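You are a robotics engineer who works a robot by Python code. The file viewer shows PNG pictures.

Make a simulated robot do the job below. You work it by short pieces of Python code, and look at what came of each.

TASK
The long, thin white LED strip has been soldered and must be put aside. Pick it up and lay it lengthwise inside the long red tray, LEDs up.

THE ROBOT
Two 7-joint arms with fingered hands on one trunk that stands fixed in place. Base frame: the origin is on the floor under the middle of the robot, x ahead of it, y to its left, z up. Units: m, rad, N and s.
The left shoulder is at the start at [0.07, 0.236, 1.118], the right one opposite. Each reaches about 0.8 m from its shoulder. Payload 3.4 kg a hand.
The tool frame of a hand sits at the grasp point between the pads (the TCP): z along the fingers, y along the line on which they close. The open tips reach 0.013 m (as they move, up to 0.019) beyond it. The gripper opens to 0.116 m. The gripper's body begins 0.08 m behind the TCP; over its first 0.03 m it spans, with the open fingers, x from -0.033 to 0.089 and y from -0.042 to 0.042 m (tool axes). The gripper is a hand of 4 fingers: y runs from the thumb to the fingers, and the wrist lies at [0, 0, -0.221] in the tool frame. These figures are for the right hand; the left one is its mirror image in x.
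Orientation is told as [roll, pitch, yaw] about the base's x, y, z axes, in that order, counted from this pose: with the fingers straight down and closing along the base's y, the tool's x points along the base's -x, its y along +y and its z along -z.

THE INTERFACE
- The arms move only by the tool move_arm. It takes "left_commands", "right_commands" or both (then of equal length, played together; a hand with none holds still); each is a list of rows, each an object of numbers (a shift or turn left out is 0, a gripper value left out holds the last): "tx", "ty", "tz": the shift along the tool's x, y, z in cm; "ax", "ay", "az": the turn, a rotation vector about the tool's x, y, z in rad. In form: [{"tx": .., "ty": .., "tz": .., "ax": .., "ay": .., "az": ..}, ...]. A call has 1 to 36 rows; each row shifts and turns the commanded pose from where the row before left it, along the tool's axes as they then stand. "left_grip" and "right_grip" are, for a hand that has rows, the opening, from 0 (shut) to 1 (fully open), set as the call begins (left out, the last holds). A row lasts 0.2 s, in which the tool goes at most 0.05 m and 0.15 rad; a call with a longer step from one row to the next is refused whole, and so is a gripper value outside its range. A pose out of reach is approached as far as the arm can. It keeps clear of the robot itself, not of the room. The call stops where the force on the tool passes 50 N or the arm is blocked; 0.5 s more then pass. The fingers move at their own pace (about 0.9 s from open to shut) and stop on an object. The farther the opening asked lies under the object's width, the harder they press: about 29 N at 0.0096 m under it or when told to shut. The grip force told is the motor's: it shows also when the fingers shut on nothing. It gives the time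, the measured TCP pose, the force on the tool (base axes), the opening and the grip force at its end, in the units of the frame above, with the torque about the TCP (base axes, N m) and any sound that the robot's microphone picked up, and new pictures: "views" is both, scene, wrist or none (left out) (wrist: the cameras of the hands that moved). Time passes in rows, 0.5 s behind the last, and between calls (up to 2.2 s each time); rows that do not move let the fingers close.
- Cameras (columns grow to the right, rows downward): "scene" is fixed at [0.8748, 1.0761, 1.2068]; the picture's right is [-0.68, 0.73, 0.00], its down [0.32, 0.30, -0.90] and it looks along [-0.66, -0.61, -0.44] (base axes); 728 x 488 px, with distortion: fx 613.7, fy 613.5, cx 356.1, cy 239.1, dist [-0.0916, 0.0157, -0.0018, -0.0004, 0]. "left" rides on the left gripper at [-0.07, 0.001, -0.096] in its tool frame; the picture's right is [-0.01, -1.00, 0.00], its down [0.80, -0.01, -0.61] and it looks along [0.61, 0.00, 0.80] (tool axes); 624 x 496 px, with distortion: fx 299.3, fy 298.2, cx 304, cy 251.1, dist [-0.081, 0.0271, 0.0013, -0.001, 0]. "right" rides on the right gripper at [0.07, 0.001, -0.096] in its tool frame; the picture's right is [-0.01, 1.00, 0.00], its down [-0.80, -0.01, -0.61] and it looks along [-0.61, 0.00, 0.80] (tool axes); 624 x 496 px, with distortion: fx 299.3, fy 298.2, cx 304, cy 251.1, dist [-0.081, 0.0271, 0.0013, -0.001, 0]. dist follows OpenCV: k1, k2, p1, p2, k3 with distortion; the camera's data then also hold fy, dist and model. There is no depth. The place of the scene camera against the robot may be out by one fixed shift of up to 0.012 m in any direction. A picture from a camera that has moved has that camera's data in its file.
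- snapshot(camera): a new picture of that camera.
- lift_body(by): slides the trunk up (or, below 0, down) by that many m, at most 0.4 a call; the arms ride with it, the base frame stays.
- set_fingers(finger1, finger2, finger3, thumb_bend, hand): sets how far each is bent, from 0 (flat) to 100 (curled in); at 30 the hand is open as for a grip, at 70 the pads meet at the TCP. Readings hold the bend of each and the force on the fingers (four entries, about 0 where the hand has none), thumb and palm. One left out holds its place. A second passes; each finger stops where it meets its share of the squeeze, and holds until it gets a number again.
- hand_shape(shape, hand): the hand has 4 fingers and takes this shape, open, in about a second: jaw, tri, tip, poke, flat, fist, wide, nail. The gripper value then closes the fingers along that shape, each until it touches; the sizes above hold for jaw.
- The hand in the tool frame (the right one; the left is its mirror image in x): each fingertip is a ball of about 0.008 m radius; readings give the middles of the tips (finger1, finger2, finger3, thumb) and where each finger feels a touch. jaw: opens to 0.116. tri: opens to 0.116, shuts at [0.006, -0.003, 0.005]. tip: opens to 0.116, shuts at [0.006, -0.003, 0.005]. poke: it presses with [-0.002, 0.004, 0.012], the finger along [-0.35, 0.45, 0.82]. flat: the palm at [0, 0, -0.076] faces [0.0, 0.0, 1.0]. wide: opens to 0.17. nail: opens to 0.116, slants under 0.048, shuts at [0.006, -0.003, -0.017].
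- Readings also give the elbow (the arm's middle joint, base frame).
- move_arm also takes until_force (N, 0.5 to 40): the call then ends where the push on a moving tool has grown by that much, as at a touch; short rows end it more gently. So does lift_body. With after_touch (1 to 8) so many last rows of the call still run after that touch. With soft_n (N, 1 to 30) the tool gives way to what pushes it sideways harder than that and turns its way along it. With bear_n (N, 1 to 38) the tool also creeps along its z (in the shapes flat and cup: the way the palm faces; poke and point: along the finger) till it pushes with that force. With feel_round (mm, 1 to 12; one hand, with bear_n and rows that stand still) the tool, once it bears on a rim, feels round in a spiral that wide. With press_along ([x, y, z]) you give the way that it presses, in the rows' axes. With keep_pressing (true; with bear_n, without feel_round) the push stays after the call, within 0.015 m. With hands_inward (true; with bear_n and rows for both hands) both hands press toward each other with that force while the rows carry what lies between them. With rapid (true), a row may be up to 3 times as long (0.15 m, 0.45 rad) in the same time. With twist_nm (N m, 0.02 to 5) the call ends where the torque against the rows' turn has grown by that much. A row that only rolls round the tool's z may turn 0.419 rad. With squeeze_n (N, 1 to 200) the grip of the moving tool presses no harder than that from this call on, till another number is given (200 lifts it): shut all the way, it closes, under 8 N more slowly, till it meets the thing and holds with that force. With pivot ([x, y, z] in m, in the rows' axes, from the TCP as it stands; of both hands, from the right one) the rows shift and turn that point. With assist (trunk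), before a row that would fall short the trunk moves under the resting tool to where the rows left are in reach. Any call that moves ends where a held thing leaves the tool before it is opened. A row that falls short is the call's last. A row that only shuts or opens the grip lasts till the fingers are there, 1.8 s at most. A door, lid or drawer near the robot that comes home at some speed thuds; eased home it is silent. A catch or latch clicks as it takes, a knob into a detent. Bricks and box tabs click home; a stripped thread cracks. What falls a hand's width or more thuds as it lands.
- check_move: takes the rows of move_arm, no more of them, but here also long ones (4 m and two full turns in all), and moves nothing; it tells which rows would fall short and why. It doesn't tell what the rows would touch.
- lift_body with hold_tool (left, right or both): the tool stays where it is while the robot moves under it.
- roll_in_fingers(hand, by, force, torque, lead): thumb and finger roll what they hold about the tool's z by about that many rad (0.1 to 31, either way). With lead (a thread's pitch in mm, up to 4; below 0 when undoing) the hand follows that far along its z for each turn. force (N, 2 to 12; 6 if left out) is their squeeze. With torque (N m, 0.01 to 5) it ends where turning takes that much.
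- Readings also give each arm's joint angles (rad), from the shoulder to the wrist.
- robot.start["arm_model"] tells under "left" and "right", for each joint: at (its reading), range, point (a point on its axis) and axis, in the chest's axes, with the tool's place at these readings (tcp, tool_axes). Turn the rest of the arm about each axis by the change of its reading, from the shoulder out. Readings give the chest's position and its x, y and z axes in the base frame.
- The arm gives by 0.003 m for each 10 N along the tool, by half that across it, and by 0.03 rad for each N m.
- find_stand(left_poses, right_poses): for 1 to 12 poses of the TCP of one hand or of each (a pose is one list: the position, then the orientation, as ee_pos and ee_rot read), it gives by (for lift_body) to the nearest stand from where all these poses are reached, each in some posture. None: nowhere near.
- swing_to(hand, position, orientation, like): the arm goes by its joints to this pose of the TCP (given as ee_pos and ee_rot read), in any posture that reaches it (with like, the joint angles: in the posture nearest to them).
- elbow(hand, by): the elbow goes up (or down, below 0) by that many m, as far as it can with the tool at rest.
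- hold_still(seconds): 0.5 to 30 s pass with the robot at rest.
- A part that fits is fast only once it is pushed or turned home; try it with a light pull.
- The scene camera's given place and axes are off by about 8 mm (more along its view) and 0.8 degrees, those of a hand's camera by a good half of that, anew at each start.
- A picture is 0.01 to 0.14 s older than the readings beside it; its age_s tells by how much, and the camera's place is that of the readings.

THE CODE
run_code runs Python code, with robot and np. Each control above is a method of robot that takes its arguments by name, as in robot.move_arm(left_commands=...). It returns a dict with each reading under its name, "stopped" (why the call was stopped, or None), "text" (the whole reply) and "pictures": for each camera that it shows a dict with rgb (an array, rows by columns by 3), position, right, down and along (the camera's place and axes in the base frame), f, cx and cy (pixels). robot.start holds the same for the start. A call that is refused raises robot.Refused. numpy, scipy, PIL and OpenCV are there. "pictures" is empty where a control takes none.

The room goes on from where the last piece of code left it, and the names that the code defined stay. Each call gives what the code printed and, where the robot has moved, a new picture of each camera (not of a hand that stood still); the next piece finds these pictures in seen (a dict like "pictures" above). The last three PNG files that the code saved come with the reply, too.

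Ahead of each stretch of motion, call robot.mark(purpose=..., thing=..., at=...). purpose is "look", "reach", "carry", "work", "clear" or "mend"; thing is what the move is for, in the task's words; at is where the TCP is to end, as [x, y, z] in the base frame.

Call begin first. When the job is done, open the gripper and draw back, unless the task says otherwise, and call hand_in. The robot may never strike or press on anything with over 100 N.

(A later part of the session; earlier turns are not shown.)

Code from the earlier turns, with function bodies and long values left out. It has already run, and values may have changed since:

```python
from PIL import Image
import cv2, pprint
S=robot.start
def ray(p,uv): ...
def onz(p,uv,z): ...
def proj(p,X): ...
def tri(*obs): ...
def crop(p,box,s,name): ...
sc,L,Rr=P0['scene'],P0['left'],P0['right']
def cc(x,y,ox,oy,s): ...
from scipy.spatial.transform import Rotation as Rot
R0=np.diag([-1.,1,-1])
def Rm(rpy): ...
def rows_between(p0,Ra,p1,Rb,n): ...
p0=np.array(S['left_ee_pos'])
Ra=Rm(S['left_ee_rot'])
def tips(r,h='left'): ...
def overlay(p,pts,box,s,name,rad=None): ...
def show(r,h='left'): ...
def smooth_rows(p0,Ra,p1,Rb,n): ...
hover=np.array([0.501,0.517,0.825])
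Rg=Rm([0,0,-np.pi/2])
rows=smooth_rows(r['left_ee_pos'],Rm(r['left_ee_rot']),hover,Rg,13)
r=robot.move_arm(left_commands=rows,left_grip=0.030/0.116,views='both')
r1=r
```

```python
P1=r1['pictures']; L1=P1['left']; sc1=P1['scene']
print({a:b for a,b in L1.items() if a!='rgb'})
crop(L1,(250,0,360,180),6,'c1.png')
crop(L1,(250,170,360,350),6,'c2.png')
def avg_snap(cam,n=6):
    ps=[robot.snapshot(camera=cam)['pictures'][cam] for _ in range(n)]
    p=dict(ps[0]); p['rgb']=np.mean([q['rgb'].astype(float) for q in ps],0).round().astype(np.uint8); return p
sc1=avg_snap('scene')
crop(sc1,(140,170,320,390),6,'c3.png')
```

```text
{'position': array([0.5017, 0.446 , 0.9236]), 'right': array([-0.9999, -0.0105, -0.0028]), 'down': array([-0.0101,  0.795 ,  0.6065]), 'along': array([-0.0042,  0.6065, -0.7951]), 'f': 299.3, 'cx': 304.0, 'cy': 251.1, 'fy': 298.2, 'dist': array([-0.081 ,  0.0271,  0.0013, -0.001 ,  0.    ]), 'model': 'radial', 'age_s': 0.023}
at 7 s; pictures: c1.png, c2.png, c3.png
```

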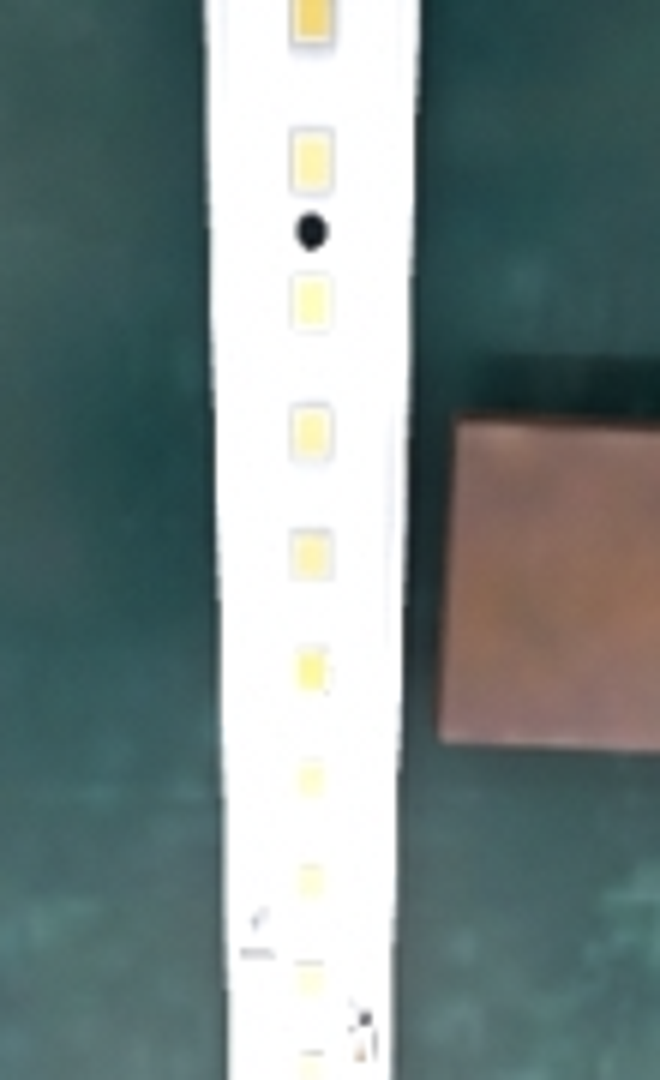

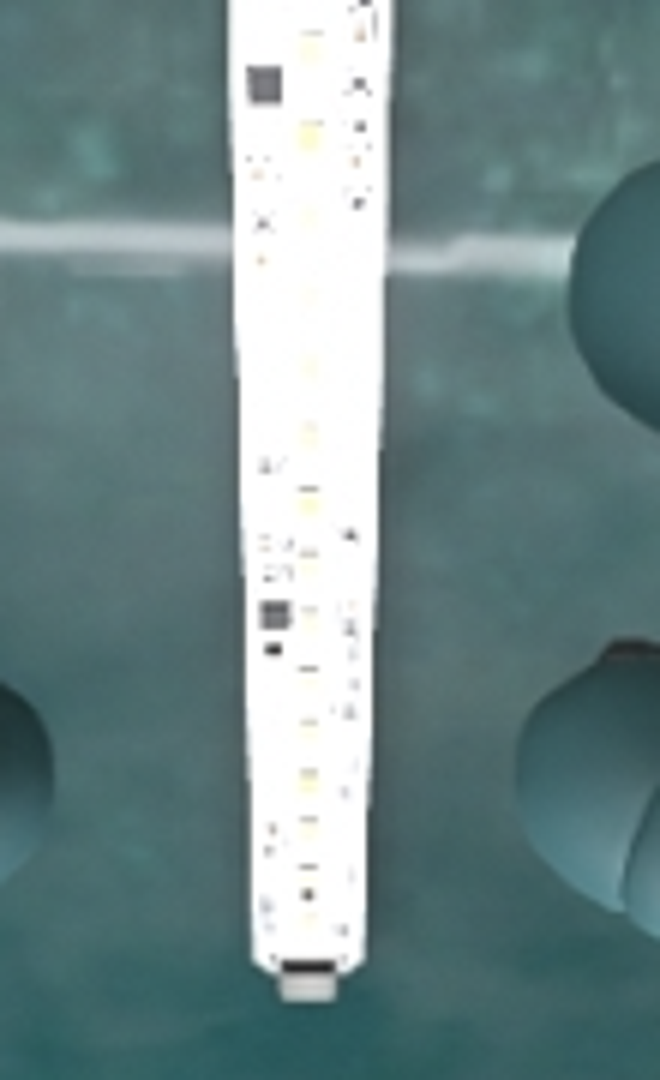

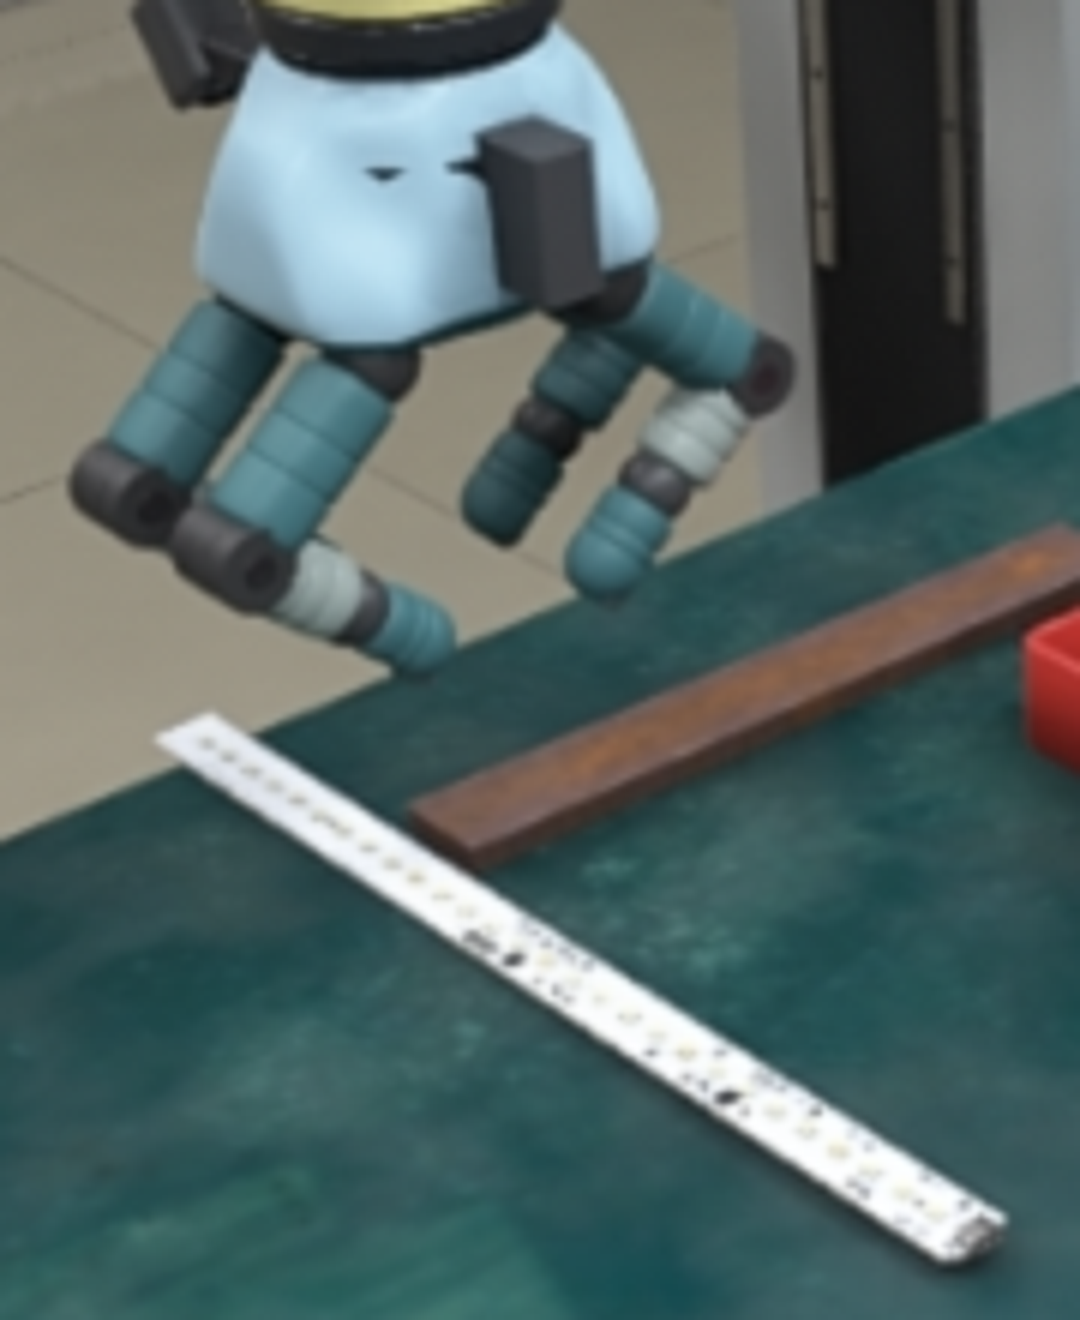

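```python
from scipy.optimize import least_squares
def corr(p,x):
    # x: shift (cam axes), rotation (cam axes)
    A=np.stack([p['right'],p['down'],p['along']],1); U,_,Vt=np.linalg.svd(A); A=U@Vt
    B=A@Rot.from_rotvec(x[3:]).as_matrix()
    q=dict(p); q['position']=np.array(p['position'])+A@x[:3]; q['right'],q['down'],q['along']=B.T; return q
views={'sc':(sc1,0),'L0':(L,1),'L1':(L1,1),'R0':(Rr,2)}
s3=lambda x,y:cc(x,y,140,170,6)
obs={
 'bar1':[('sc',cc(268,172,290,240,10)),('L0',cc(892,724,120,0,6))],
 'bar2':[('sc',cc(376,228,290,240,10)),('L0',cc(726,724,120,0,6))],
 'spot':[('sc',cc(212,237,290,240,10)),('L0',cc(805,580,120,0,6))],
 'bar3':[('sc',s3(408,808)),('L1',cc(457,422,250,0,6))],
 'bar4':[('sc',s3(472,850)),('L1',cc(438,741,250,0,6))],
 'trayfar':[('sc',cc(590,182,290,240,10)),('L0',cc(408,784,120,0,6))],
 'traynear':[('sc',cc(212,366,290,240,10)),('L0',cc(288,150,120,0,6))],
 'sa':[('sc',s3(212,711)),('R0',cc(264,290,540,150,6))],
 'sb':[('sc',s3(154,739)),('R0',cc(220,364,540,150,6))],
 'chip1':[('sc',s3(514,958)),('L1',cc(265,85,250,170,6))],
 'chip2':[('sc',s3(728,1097)),('L1',cc(275,615,250,170,6))],
 'conn':[('sc',s3(978,1230)),('L1',cc(308,985,250,170,6))],
 'screw1':[('sc',(388,250)),('L0',(224,215.5))],
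 'screw2':[('sc',(396.3,273)),('L0',(162,175.5))],
}
tl,tr,t1=tips(S),tips(S,'right'),tips(r1)
o1=lambda x,y:cc(x,y,50,40,4)
known=[('sc',tl[0],o1(1087,443)),('sc',tl[1],o1(1161,421)),('sc',tl[2],o1(921,349)),('sc',tl[3],o1(843,367)),
       ('sc',tr[0],o1(308,246)),('sc',tr[1],o1(226,262)),('sc',tr[2],o1(92,213)),('sc',tr[3],o1(168,198)),
       ('sc',t1[2],s3(604,558)),('sc',t1[3],s3(498,505)),('sc',t1[1],s3(420,638)),
       ('L1',t1[0],(225.5,216.5)),('L1',t1[3],(369,216.5)),('L1',t1[1],(239.5,296)),('L1',t1[2],(355.5,296))]
names=list(obs)
X0=np.array([tri(*[(views[v][0],uv) for v,uv in obs[n]])[0] for n in names])
def res(x):
    cams={v:corr(p,x[6*i:6*i+6]) for v,(p,i) in views.items()}
    X=x[18:].reshape(-1,3); e=[]
    for n,Xi in zip(names,X):
        for v,uv in obs[n]: e+=list((proj(cams[v],Xi)[0]-uv)/0.6)
    for v,Xi,uv in known: e+=list((proj(cams[v],Xi)[0]-uv)/(1.0 if v=='sc' else 2.5))
    e+=list(x[0:3]/0.009)+list(x[3:6]/0.01)
    for i in (1,2): e+=list(x[6*i:6*i+3]/0.003)+list(x[6*i+3:6*i+6]/0.006)
    g=dict(zip(names,X))
    e+=[(g[a][2]-g['bar1'][2])/0.0004 for a in ('bar2','spot','bar3','bar4')]+[(g['trayfar'][2]-g['traynear'][2])/0.0004,(g['sa'][2]-g['sb'][2])/0.0004,(g['screw1'][2]-g['screw2'][2])/0.001]
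    return np.array(e)
sol=least_squares(res,np.r_[np.zeros(18),X0.ravel()],x_scale=0.01)
xs=sol.x; print(sol.cost,xs[:18].reshape(3,6).round(4))
for n,Xi in zip(names,xs[18:].reshape(-1,3)): print(n,Xi.round(4))
C={v:corr(p,xs[6*i:6*i+6]) for v,(p,i) in views.items()}
for v,Xi,uv in known: print(v,(proj(C[v],Xi)[0]-uv).round(1))
overlay(C['L1'],t1,(100,150,500,380),3,'o2.png',0.008)
overlay(C['sc'],t1,(140,170,320,320),6,'o1.png',0.008)
```

```text
10.755412066323576 [[ 0.0144  0.0006 -0.0038 -0.0036 -0.0001 -0.014 ]
 [ 0.0032  0.0036 -0.0009 -0.0005 -0.0019  0.0007]
 [ 0.0009 -0.0014 -0.001   0.002   0.0026 -0.0018]]
bar1 [0.2888 0.4684 0.7573]
bar2 [0.2891 0.4939 0.7572]
spot [0.3098 0.4797 0.7573]
bar3 [0.4881 0.4639 0.7573]
bar4 [0.4886 0.4896 0.7574]
trayfar [0.2863 0.5369 0.7795]
traynear [0.3632 0.536  0.7795]
sa [0.4913 0.3862 0.7513]
sb [0.5081 0.3868 0.7512]
chip1 [0.5048 0.5268 0.755 ]
chip2 [0.5043 0.5987 0.7559]
conn [0.5001 0.6691 0.7595]
screw1 [0.1822 0.5262 0.7507]
screw2 [0.2319 0.5854 0.7509]
sc [0.1 0.6]
sc [0.8 0.3]
sc [-0.1 -0.2]
sc [0.2 0.1]
sc [ 0.2 -0.3]
sc [-0.4  0.3]
sc [-0.6  0.1]
sc [0.7 0.3]
sc [0.8 0.7]
sc [-0.1 -0.9]
sc [ 0.1 -0.5]
L1 [ 0.6 -1.4]
L1 [ 0.9 -1.4]
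L1 [0.6 1.1]
L1 [-0.3  4. ]
at 7 s; pictures: o2.png, o1.png
```

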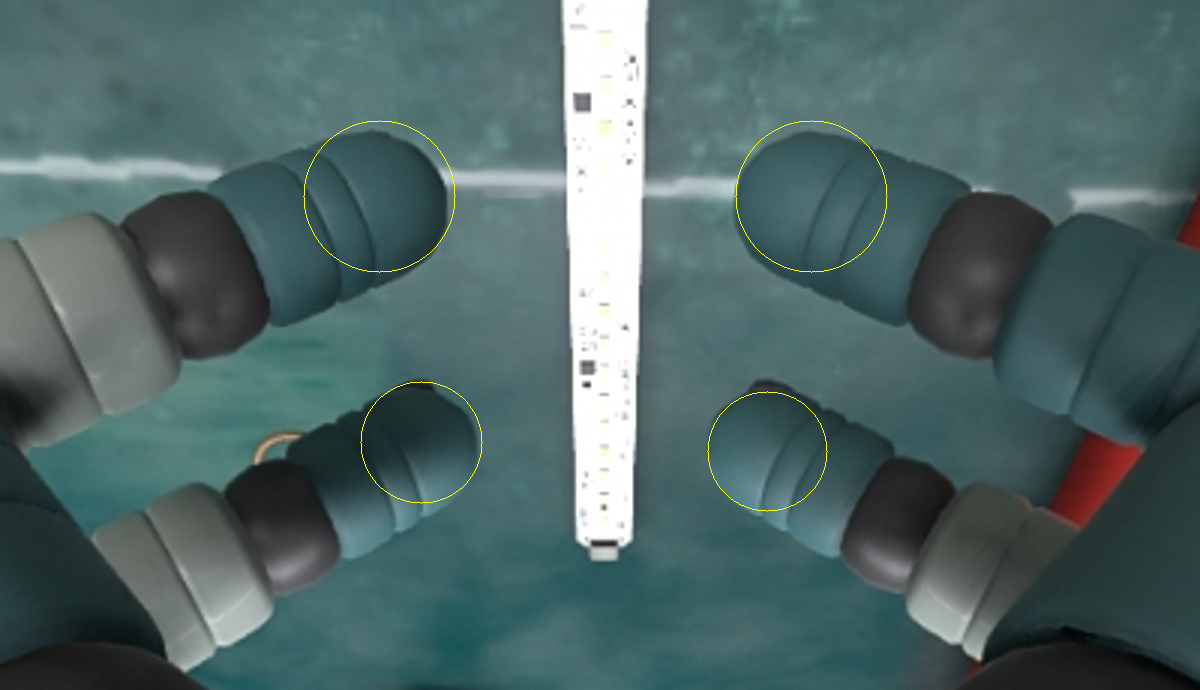

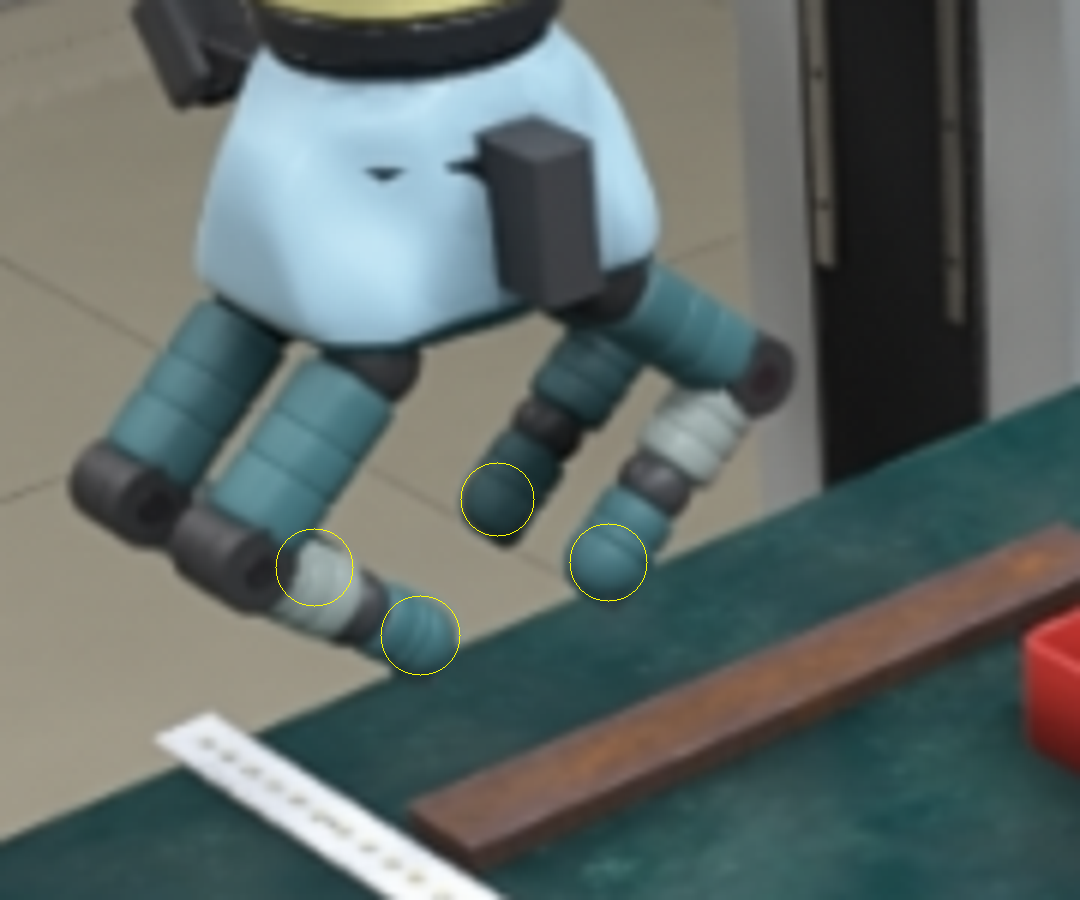

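```python
def onplane(p,uv,P,n):
    o,d=ray(p,uv); return o+d*((np.array(P)-o)@n)/(d@n)
pe=np.array(r1['left_ee_pos']); Re=Rm(r1['left_ee_rot'])
tool=lambda X:(Re.T@(X-pe)).round(4)
ex=Re[:,0]
for nm,q,xo in [('f3 dip',(655,484),0.019),('f3 hub face',(768,374),0.030),('f3 base',(610,290),0.019),('f2 hub face',(260,572),0.030),('f1 hub face',(157,508),-0.008),('f2 base',(378,366),0.019),('f2 dip',(362,608),0.019),('f3 nail',(616,603),0.019),('th nail',(508,546),-0.019)]:
    print(nm,tool(onplane(C['sc'],s3(*q),pe+ex*xo,ex)))
for nm,q,xo in [('th dip',(427,241.5),-0.019),('f1 dip',(166,241.5),-0.019),('f3 dip',(399,325),0.019),('f2 dip',(193,325),0.019),('f3nail',(356,277),0.019),('f2nail',(240,277),0.019)]:
    print(nm,tool(onplane(C['L1'],q,pe+ex*xo,ex)))
for z in (0.751,0.753,0.755):
    print('z',z)
    print(' wrist',[onz(C['L1'],q,z).round(4)[:2] for q in [cc(204,0,250,0,6),cc(421,0,250,0,6),cc(229,1080,250,0,6),cc(391,1080,250,0,6),cc(252,955,250,170,6),cc(366,955,250,170,6)]])
    print(' scene',[onz(C['sc'],s3(*q),z).round(4)[:2] for q in [(212,711),(154,739),(1008,1216),(940,1262)]])
for nm,q in dict(far_in=(232,114),near_in=(84,188),near_out=(900,606),far_out=(1036,484)).items():
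    print(nm,onz(C['sc'],cc(*q,290,230,4),0.7795).round(4))
print([onz(C['L0'],cc(*q,120,0,6),0.7795).round(4) for q in [(100,136),(100,158),(100,780),(100,798)]])
print('tray floor',onplane(C['sc'],cc(588,345,290,240,10),[0,0.539,0],np.array([0,1,0])),'tray foot',onplane(C['sc'],cc(222,548,290,240,10),[0,0.537,0],np.array([0,1,0])))
print('bar foot',onplane(C['sc'],s3(473,872),[0,0.4896,0],np.array([0,1,0])))
crop(sc1,(250,330,320,390),14,'c1.png')
crop(sc1,(160,280,230,340),14,'c2.png')
```

```text
f3 dip [ 0.019  -0.0361 -0.03  ]
f3 hub face [ 0.03   -0.0585 -0.0514]
f3 base [ 0.019  -0.0284 -0.0764]
f2 hub face [ 0.03    0.0629 -0.0517]
f1 hub face [-0.008   0.0618 -0.0505]
f2 base [ 0.019   0.0264 -0.078 ]
f2 dip [ 0.019   0.0357 -0.029 ]
f3 nail [ 0.019  -0.0241 -0.0066]
th nail [-0.019  -0.0242 -0.0055]
th dip [-0.019  -0.0369 -0.0309]
f1 dip [-0.019   0.0368 -0.0319]
f3 dip [ 0.019  -0.0368 -0.0302]
f2 dip [ 0.019   0.0378 -0.0308]
f3nail [ 0.019  -0.0246 -0.0043]
f2nail [ 0.019   0.025  -0.0049]
z 0.751
 wrist [array([0.5086, 0.4353]), array([0.4919, 0.4352]), array([0.5087, 0.5258]), array([0.4917, 0.5256]), array([0.5087, 0.6732]), array([0.4911, 0.673 ])]
 scene [array([0.491 , 0.3854]), array([0.5078, 0.3868]), array([0.4865, 0.6622]), array([0.5051, 0.6631])]
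z 0.753
 wrist [array([0.5085, 0.4355]), array([0.492 , 0.4353]), array([0.5085, 0.5249]), array([0.4918, 0.5247]), array([0.5086, 0.6706]), array([0.4912, 0.6704])]
 scene [array([0.4926, 0.3885]), array([0.5094, 0.3899]), array([0.4882, 0.664 ]), array([0.5067, 0.6649])]
z 0.755
 wrist [array([0.5084, 0.4356]), array([0.492 , 0.4355]), array([0.5084, 0.524 ]), array([0.4919, 0.5239]), array([0.5085, 0.6681]), array([0.4913, 0.6678])]
 scene [array([0.4943, 0.3916]), array([0.511, 0.393]), array([0.4898, 0.6659]), array([0.5083, 0.6668])]
far_in [0.2879 0.536  0.7795]
near_in [0.3638 0.5371 0.7795]
near_out [0.3658 0.8622 0.7795]
far_out [0.2894 0.8632 0.7795]
[array([0.3651, 0.5587, 0.7795]), array([0.3629, 0.5594, 0.7795]), array([0.2876, 0.5829, 0.7795]), array([0.285 , 0.5837, 0.7795])]
tray floor [0.28902467 0.539      0.75391512] tray foot [0.36217645 0.537      0.74958627]
bar foot [0.48892739 0.4896     0.75229314]
at 7 s; pictures: c1.png, c2.png
```

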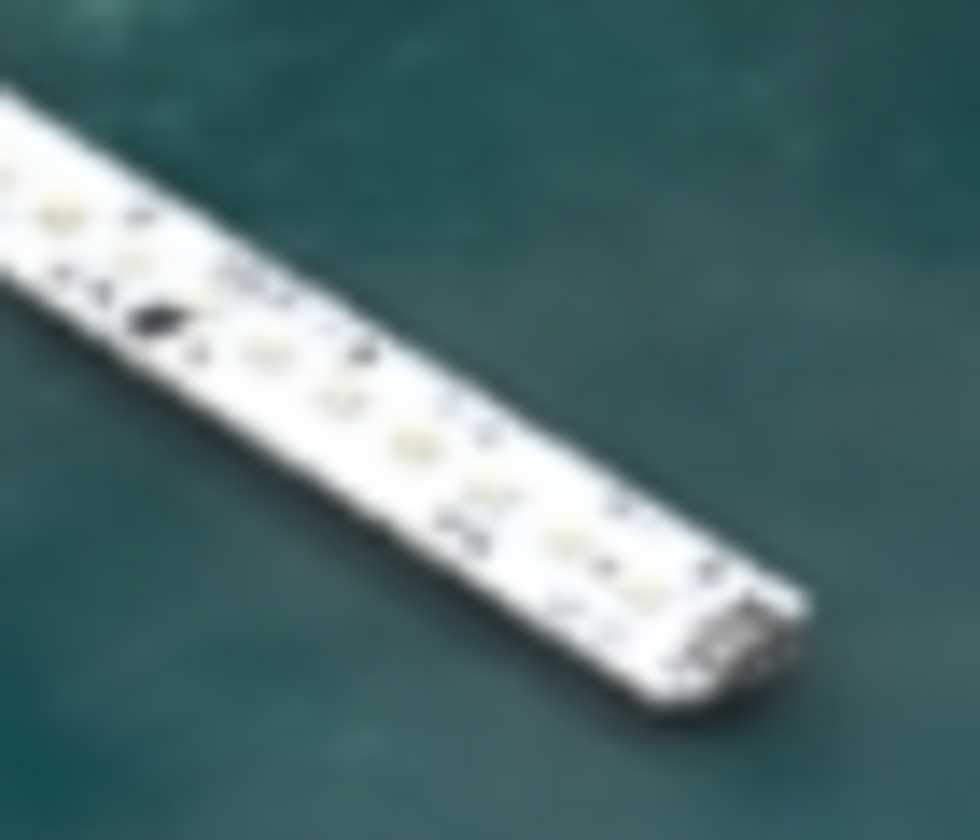

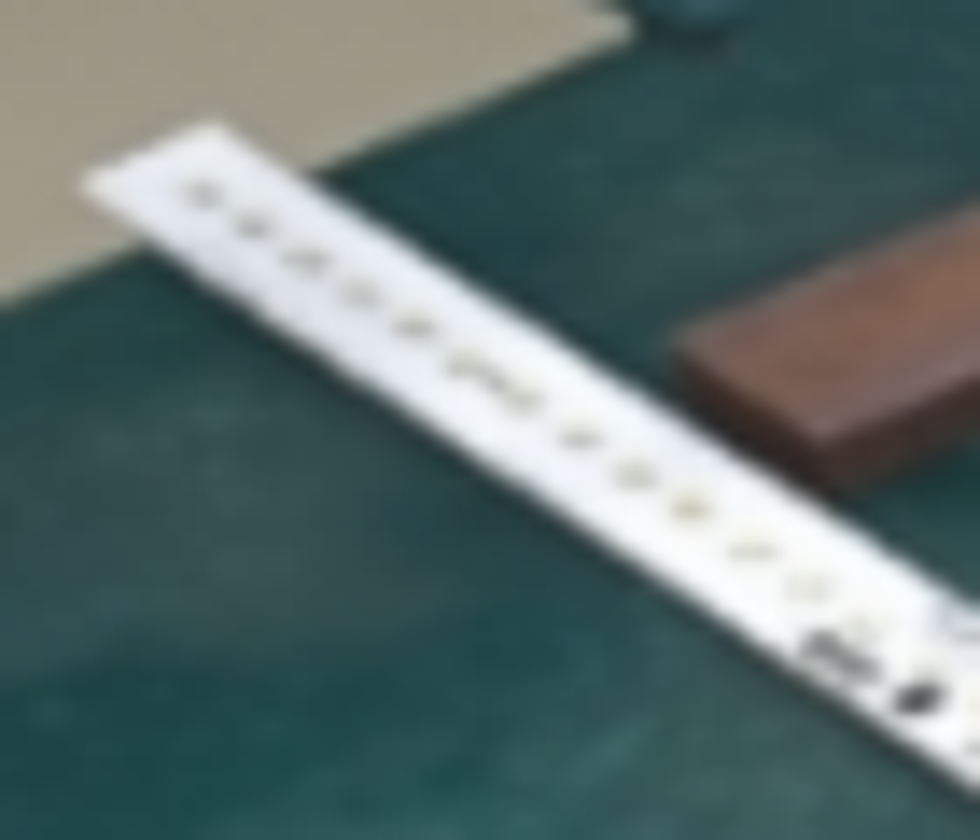

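```python
tgt=np.array([0.5000,0.533,0.752])
robot.mark(purpose='reach',thing='white LED strip',at=[0.500,0.533,0.744])
cmd=hover.copy()
off=np.array(r1['left_ee_pos'])-hover; print('offset',off)
rows=smooth_rows(r1['left_ee_pos'],Rm(r1['left_ee_rot']),tgt,Rg,7)
r=robot.move_arm(left_commands=rows,views='both'); show(r); r2=r
L2=corr(r2['pictures']['left'],xs[6:12])
for z in (0.753,0.755):
    m=r2['pictures']['left']['rgb'].min(2)>215
    for v in (10,80,160,240,320):
        u=np.where(m[v,230:380])[0]+230
        if len(u): print(z,v,u.min(),u.max(),onz(L2,(u.min()-.5,v),z).round(4),onz(L2,(u.max()+.5,v),z).round(4))
crop(corr(avg_snap('scene',4),xs[:6]),(150,230,320,390),6,'c3.png')
```

```text
offset [-0.0007 -0.0014  0.0023]
stopped: None t 8.4
  left_ee_pos [0.4991, 0.5325, 0.7514]
  left_ee_rot [0.003, -0.002, -1.572]
  left_contact_force [0.4, 0.4, 0.0]
  left_ft_torque [0.0, -0.01, -0.01]
  left_gripper_width 0.0296
  left_grip_force 0.1
  left_shape nail
  left_bend [63.0, 63.0, 64.0, 48.0]
  left_finger forces [0.0, 0.0, 0.0, 0.0, 0.0, 0.1]
  left_fingertips [[-0.0194, 0.0226, -0.018], [0.0182, 0.0228, -0.0174], [0.0197, -0.0226, -0.0171], [-0.0193, -0.0228, -0.0171]]
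  left_joint angles [-1.11, 2.157, 0.468, 1.089, 2.178, -1.103, -0.185]
  left_elbow [0.2273, 0.4561, 1.0968]
0.753 10 264 324 [0.5069 0.46   0.753 ] [0.4911 0.4599 0.753 ]
0.753 240 276 316 [0.5071 0.5332 0.753 ] [0.4909 0.533  0.753 ]
0.753 320 282 313 [0.5066 0.5818 0.753 ] [0.4908 0.5816 0.753 ]
0.755 10 264 324 [0.5066 0.4601 0.755 ] [0.4912 0.46   0.755 ]
0.755 240 276 316 [0.5069 0.5318 0.755 ] [0.491  0.5316 0.755 ]
0.755 320 282 313 [0.5064 0.5794 0.755 ] [0.4909 0.5792 0.755 ]
at 8 s; pictures: scene, left, c3.png
```

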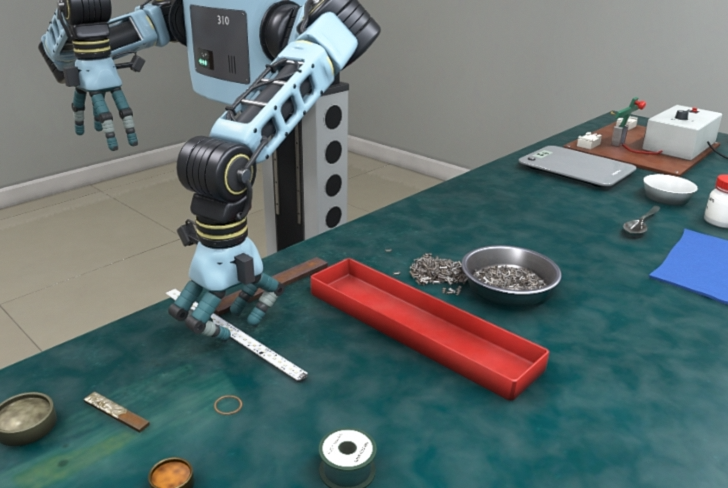

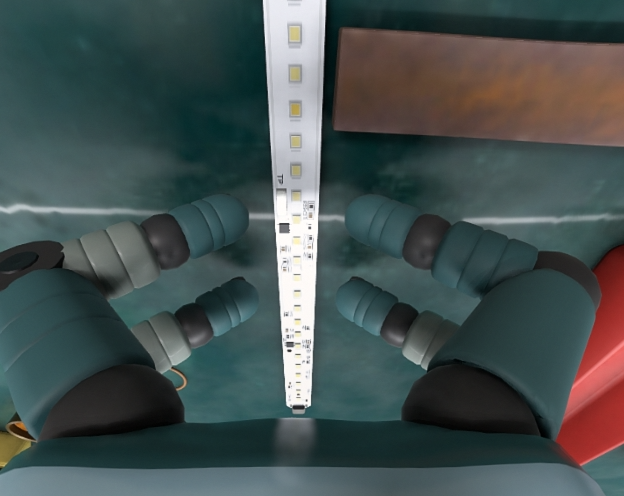

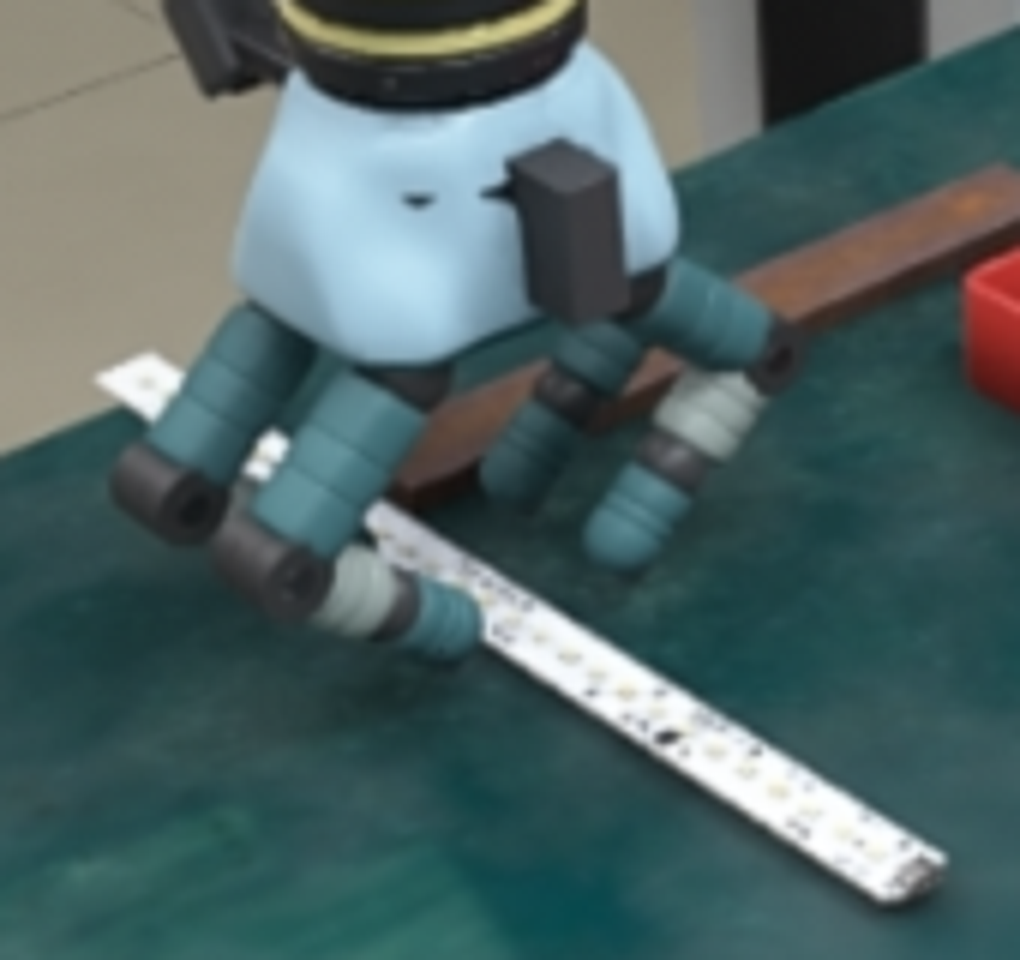

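```python
r=robot.move_arm(left_commands=[{}]*7,bear_n=3,views='both'); print(r['text'][:200]); show(r); r3=r
```

```text
time_s: 10.1
left_ee_pos: [0.5005, 0.5342, 0.7444]
left_ee_rot: [0.003, -0.002, -1.572]
left_contact_force: [-0.7, 0.3, -0.3]
left_mean force: [0.07, -0.07, 0.15]
left_ft_torque: [0.03, -0.04, -0.04]

stopped: None t 10.1
  left_ee_pos [0.5005, 0.5342, 0.7444]
  left_ee_rot [0.003, -0.002, -1.572]
  left_contact_force [-0.7, 0.3, -0.3]
  left_mean force [0.07, -0.07, 0.15]
  left_ft_torque [0.03, -0.04, -0.04]
  left_gripper_width 0.0296
  left_grip_force 0.0
  left_shape nail
  left_bend [63.0, 63.0, 64.0, 48.0]
  left_finger forces [0.0, 0.1, 0.0, 0.0, 0.1, 0.1]
  left_fingertips [[-0.0194, 0.0226, -0.018], [0.0182, 0.0228, -0.0174], [0.0197, -0.0226, -0.0171], [-0.0193, -0.0228, -0.0171]]
  left_joint angles [-1.133, 2.161, 0.473, 1.08, 2.183, -1.089, -0.188]
  left_elbow [0.2258, 0.4549, 1.0945]
at 10 s; pictures: scene, left
```

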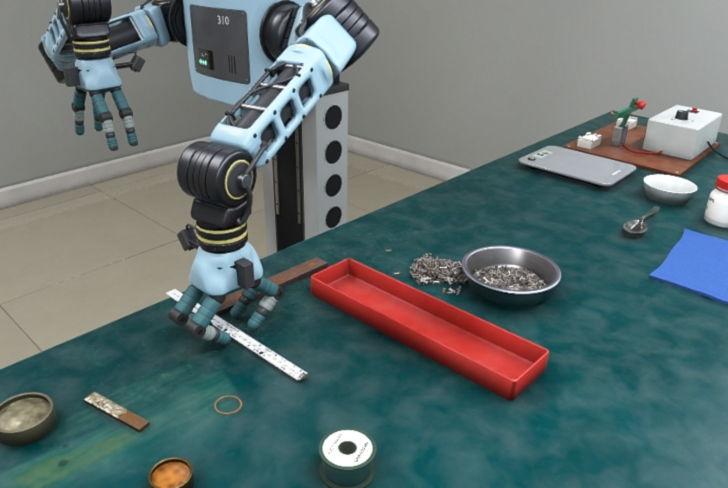

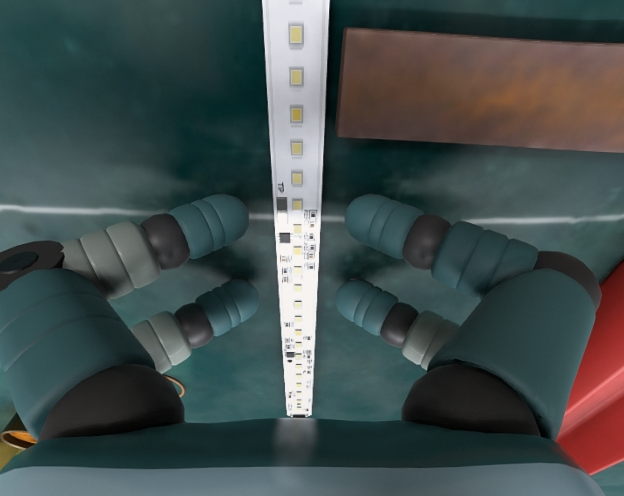

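```python
r=robot.move_arm(left_commands=[{}]*8,bear_n=3,views='both'); show(r); r3=r
```

```text
stopped: None t 12.1
  left_ee_pos [0.5001, 0.5329, 0.7417]
  left_ee_rot [0.004, -0.002, -1.572]
  left_contact_force [0.6, 2.7, 3.4]
  left_mean force [0.06, 0.74, 2.01]
  left_ft_torque [-0.04, 0.03, 0.04]
  left_gripper_width 0.0303
  left_grip_force 0.0
  left_shape nail
  left_bend [63.0, 63.0, 64.0, 48.0]
  left_finger forces [1.3, 0.4, 0.8, 0.0, 1.4, 0.0]
  left_fingertips [[-0.0189, 0.0229, -0.0171], [0.0182, 0.0228, -0.0174], [0.0197, -0.0226, -0.0171], [-0.0193, -0.0228, -0.0171]]
  left_touch [[-0.0192, 0.022, -0.0079], [0.0181, 0.0226, -0.0081], [0.0186, -0.0206, -0.0083], [-0.0184, -0.0214, -0.0085]]
  left_joint angles [-1.141, 2.161, 0.476, 1.079, 2.185, -1.084, -0.19]
  left_elbow [0.2265, 0.4573, 1.0917]
at 12 s; pictures: scene
```

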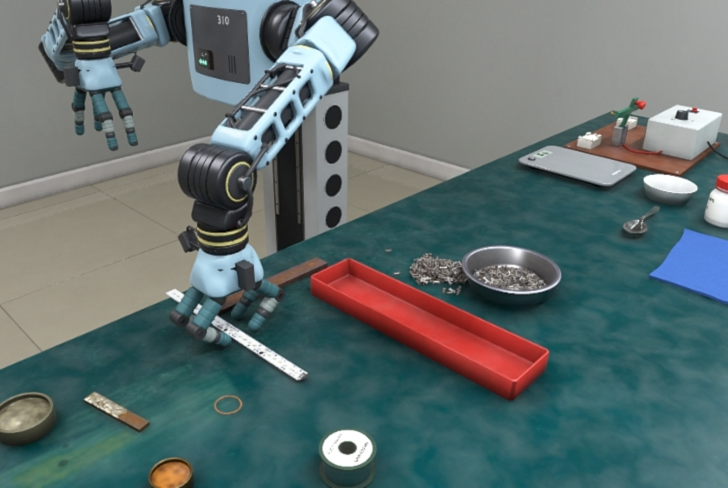

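```python
r=robot.move_arm(left_commands=[{}]*8,left_grip=0,squeeze_n=5,bear_n=3,views='both'); show(r); r4=r
p=robot.snapshot(camera='left')['pictures']['left']; crop(p,(170,130,430,420),4,'c1.png')
crop(avg_snap('scene',4),(150,260,320,390),6,'c3.png')
```

```text
stopped: None t 14.2
  left_ee_pos [0.4993, 0.5324, 0.743]
  left_ee_rot [0.004, -0.003, -1.572]
  left_contact_force [0.1, -0.5, 3.9]
  left_mean force [0.27, 0.07, 3.44]
  left_ft_torque [-0.05, -0.03, 0.03]
  left_gripper_width 0.0088
  left_grip_force 4.9
  left_shape nail
  left_bend [73.0, 73.0, 74.0, 48.0]
  left_finger forces [3.8, 2.2, 1.7, 0.0, 4.8, 0.0]
  left_fingertips [[-0.0184, 0.0109, -0.0178], [0.0187, 0.011, -0.0194], [0.0188, -0.0112, -0.0188], [-0.0189, -0.011, -0.0183]]
  left_touch [[-0.0186, 0.0076, -0.0096], [0.0192, 0.0075, -0.0104], [0.0185, -0.0082, -0.0109], [-0.0182, -0.0073, -0.0113]]
  left_joint angles [-1.143, 2.162, 0.478, 1.075, 2.187, -1.086, -0.194]
  left_elbow [0.2265, 0.4573, 1.0917]
at 14 s; pictures: scene, left, c1.png, c3.png
```

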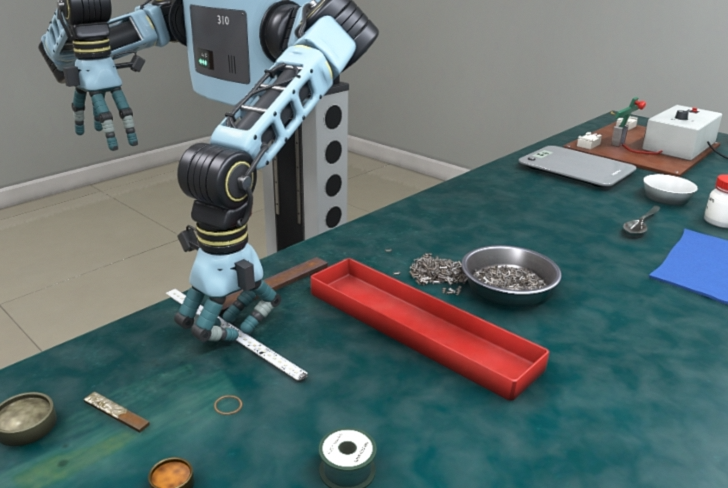

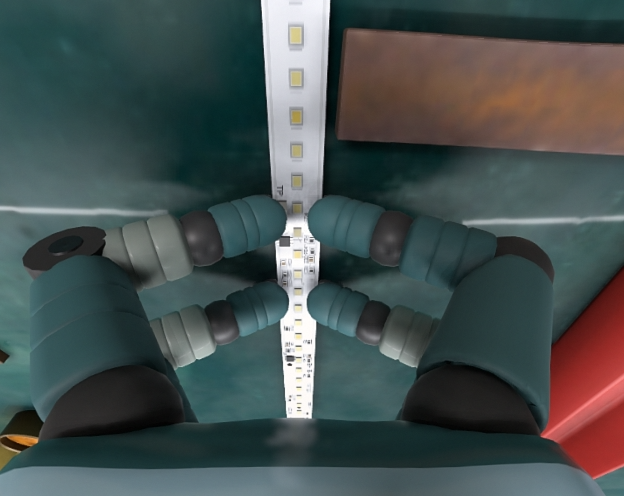

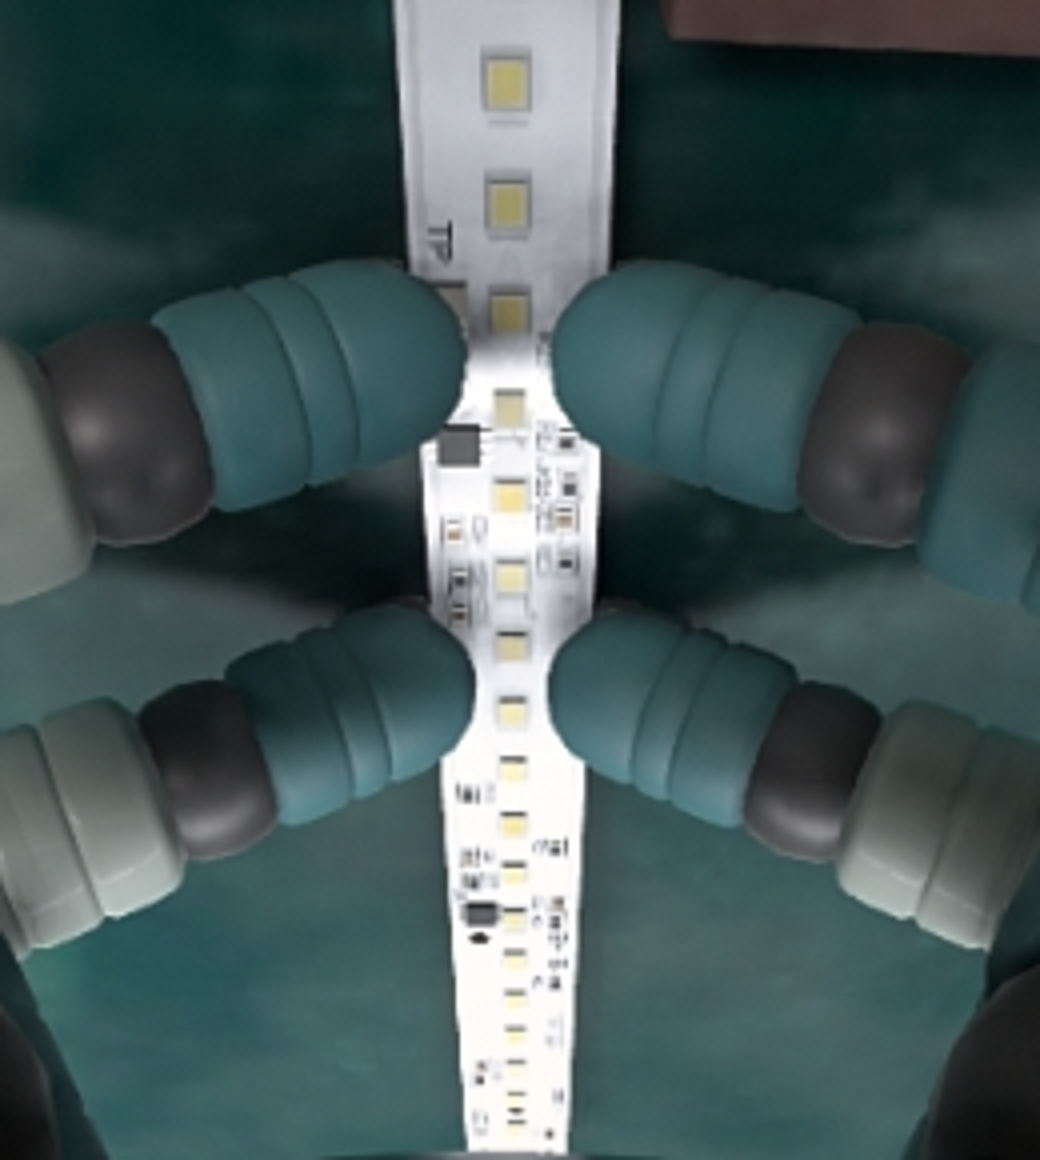

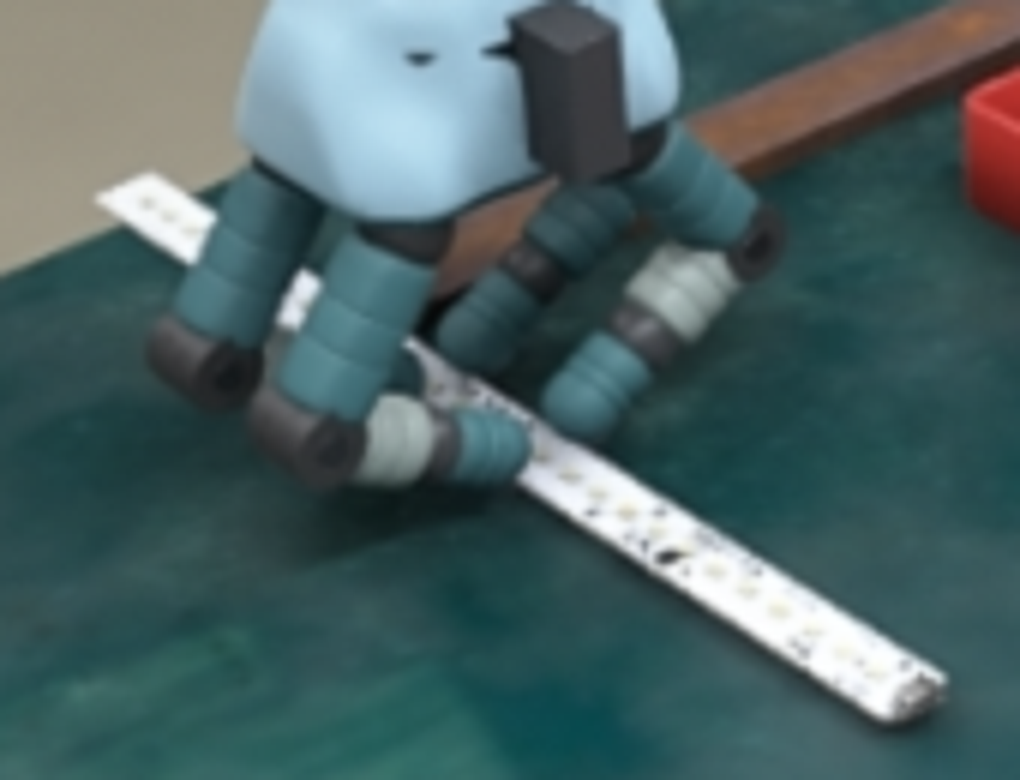

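```python
robot.mark(purpose='carry',thing='white LED strip',at=[0.3265,0.7055,0.765])
r=robot.move_arm(left_commands=[{'tz':-0.4}]+[{'tz':-0.8}]*7,views='both'); show(r); r5=r
sc5=corr(avg_snap('scene',4),xs[:6]); crop(sc5,(140,220,330,390),6,'c3.png')
```

```text
stopped: None t 16.4
  left_ee_pos [0.4988, 0.5325, 0.8004]
  left_ee_rot [0.004, -0.002, -1.572]
  left_contact_force [0.6, -1.0, 0.0]
  left_ft_torque [0.01, 0.0, -0.02]
  left_gripper_width 0.0081
  left_grip_force 5.4
  left_shape nail
  left_bend [73.0, 73.0, 74.0, 48.0]
  left_finger forces [2.6, 1.8, 1.9, 0.0, 2.8, 0.0]
  left_fingertips [[-0.0184, 0.0109, -0.0178], [0.0187, 0.011, -0.0194], [0.0188, -0.0112, -0.0188], [-0.0189, -0.011, -0.0183]]
  left_touch [[-0.0186, 0.0083, -0.0104], [0.02, 0.0076, -0.0108], [0.0182, -0.0079, -0.0111], [-0.0192, -0.008, -0.0099]]
  left_joint angles [-0.96, 2.135, 0.452, 1.133, 2.131, -1.213, -0.157]
  left_elbow [0.2157, 0.4635, 1.1172]
at 16 s; pictures: scene, left, c3.png
```

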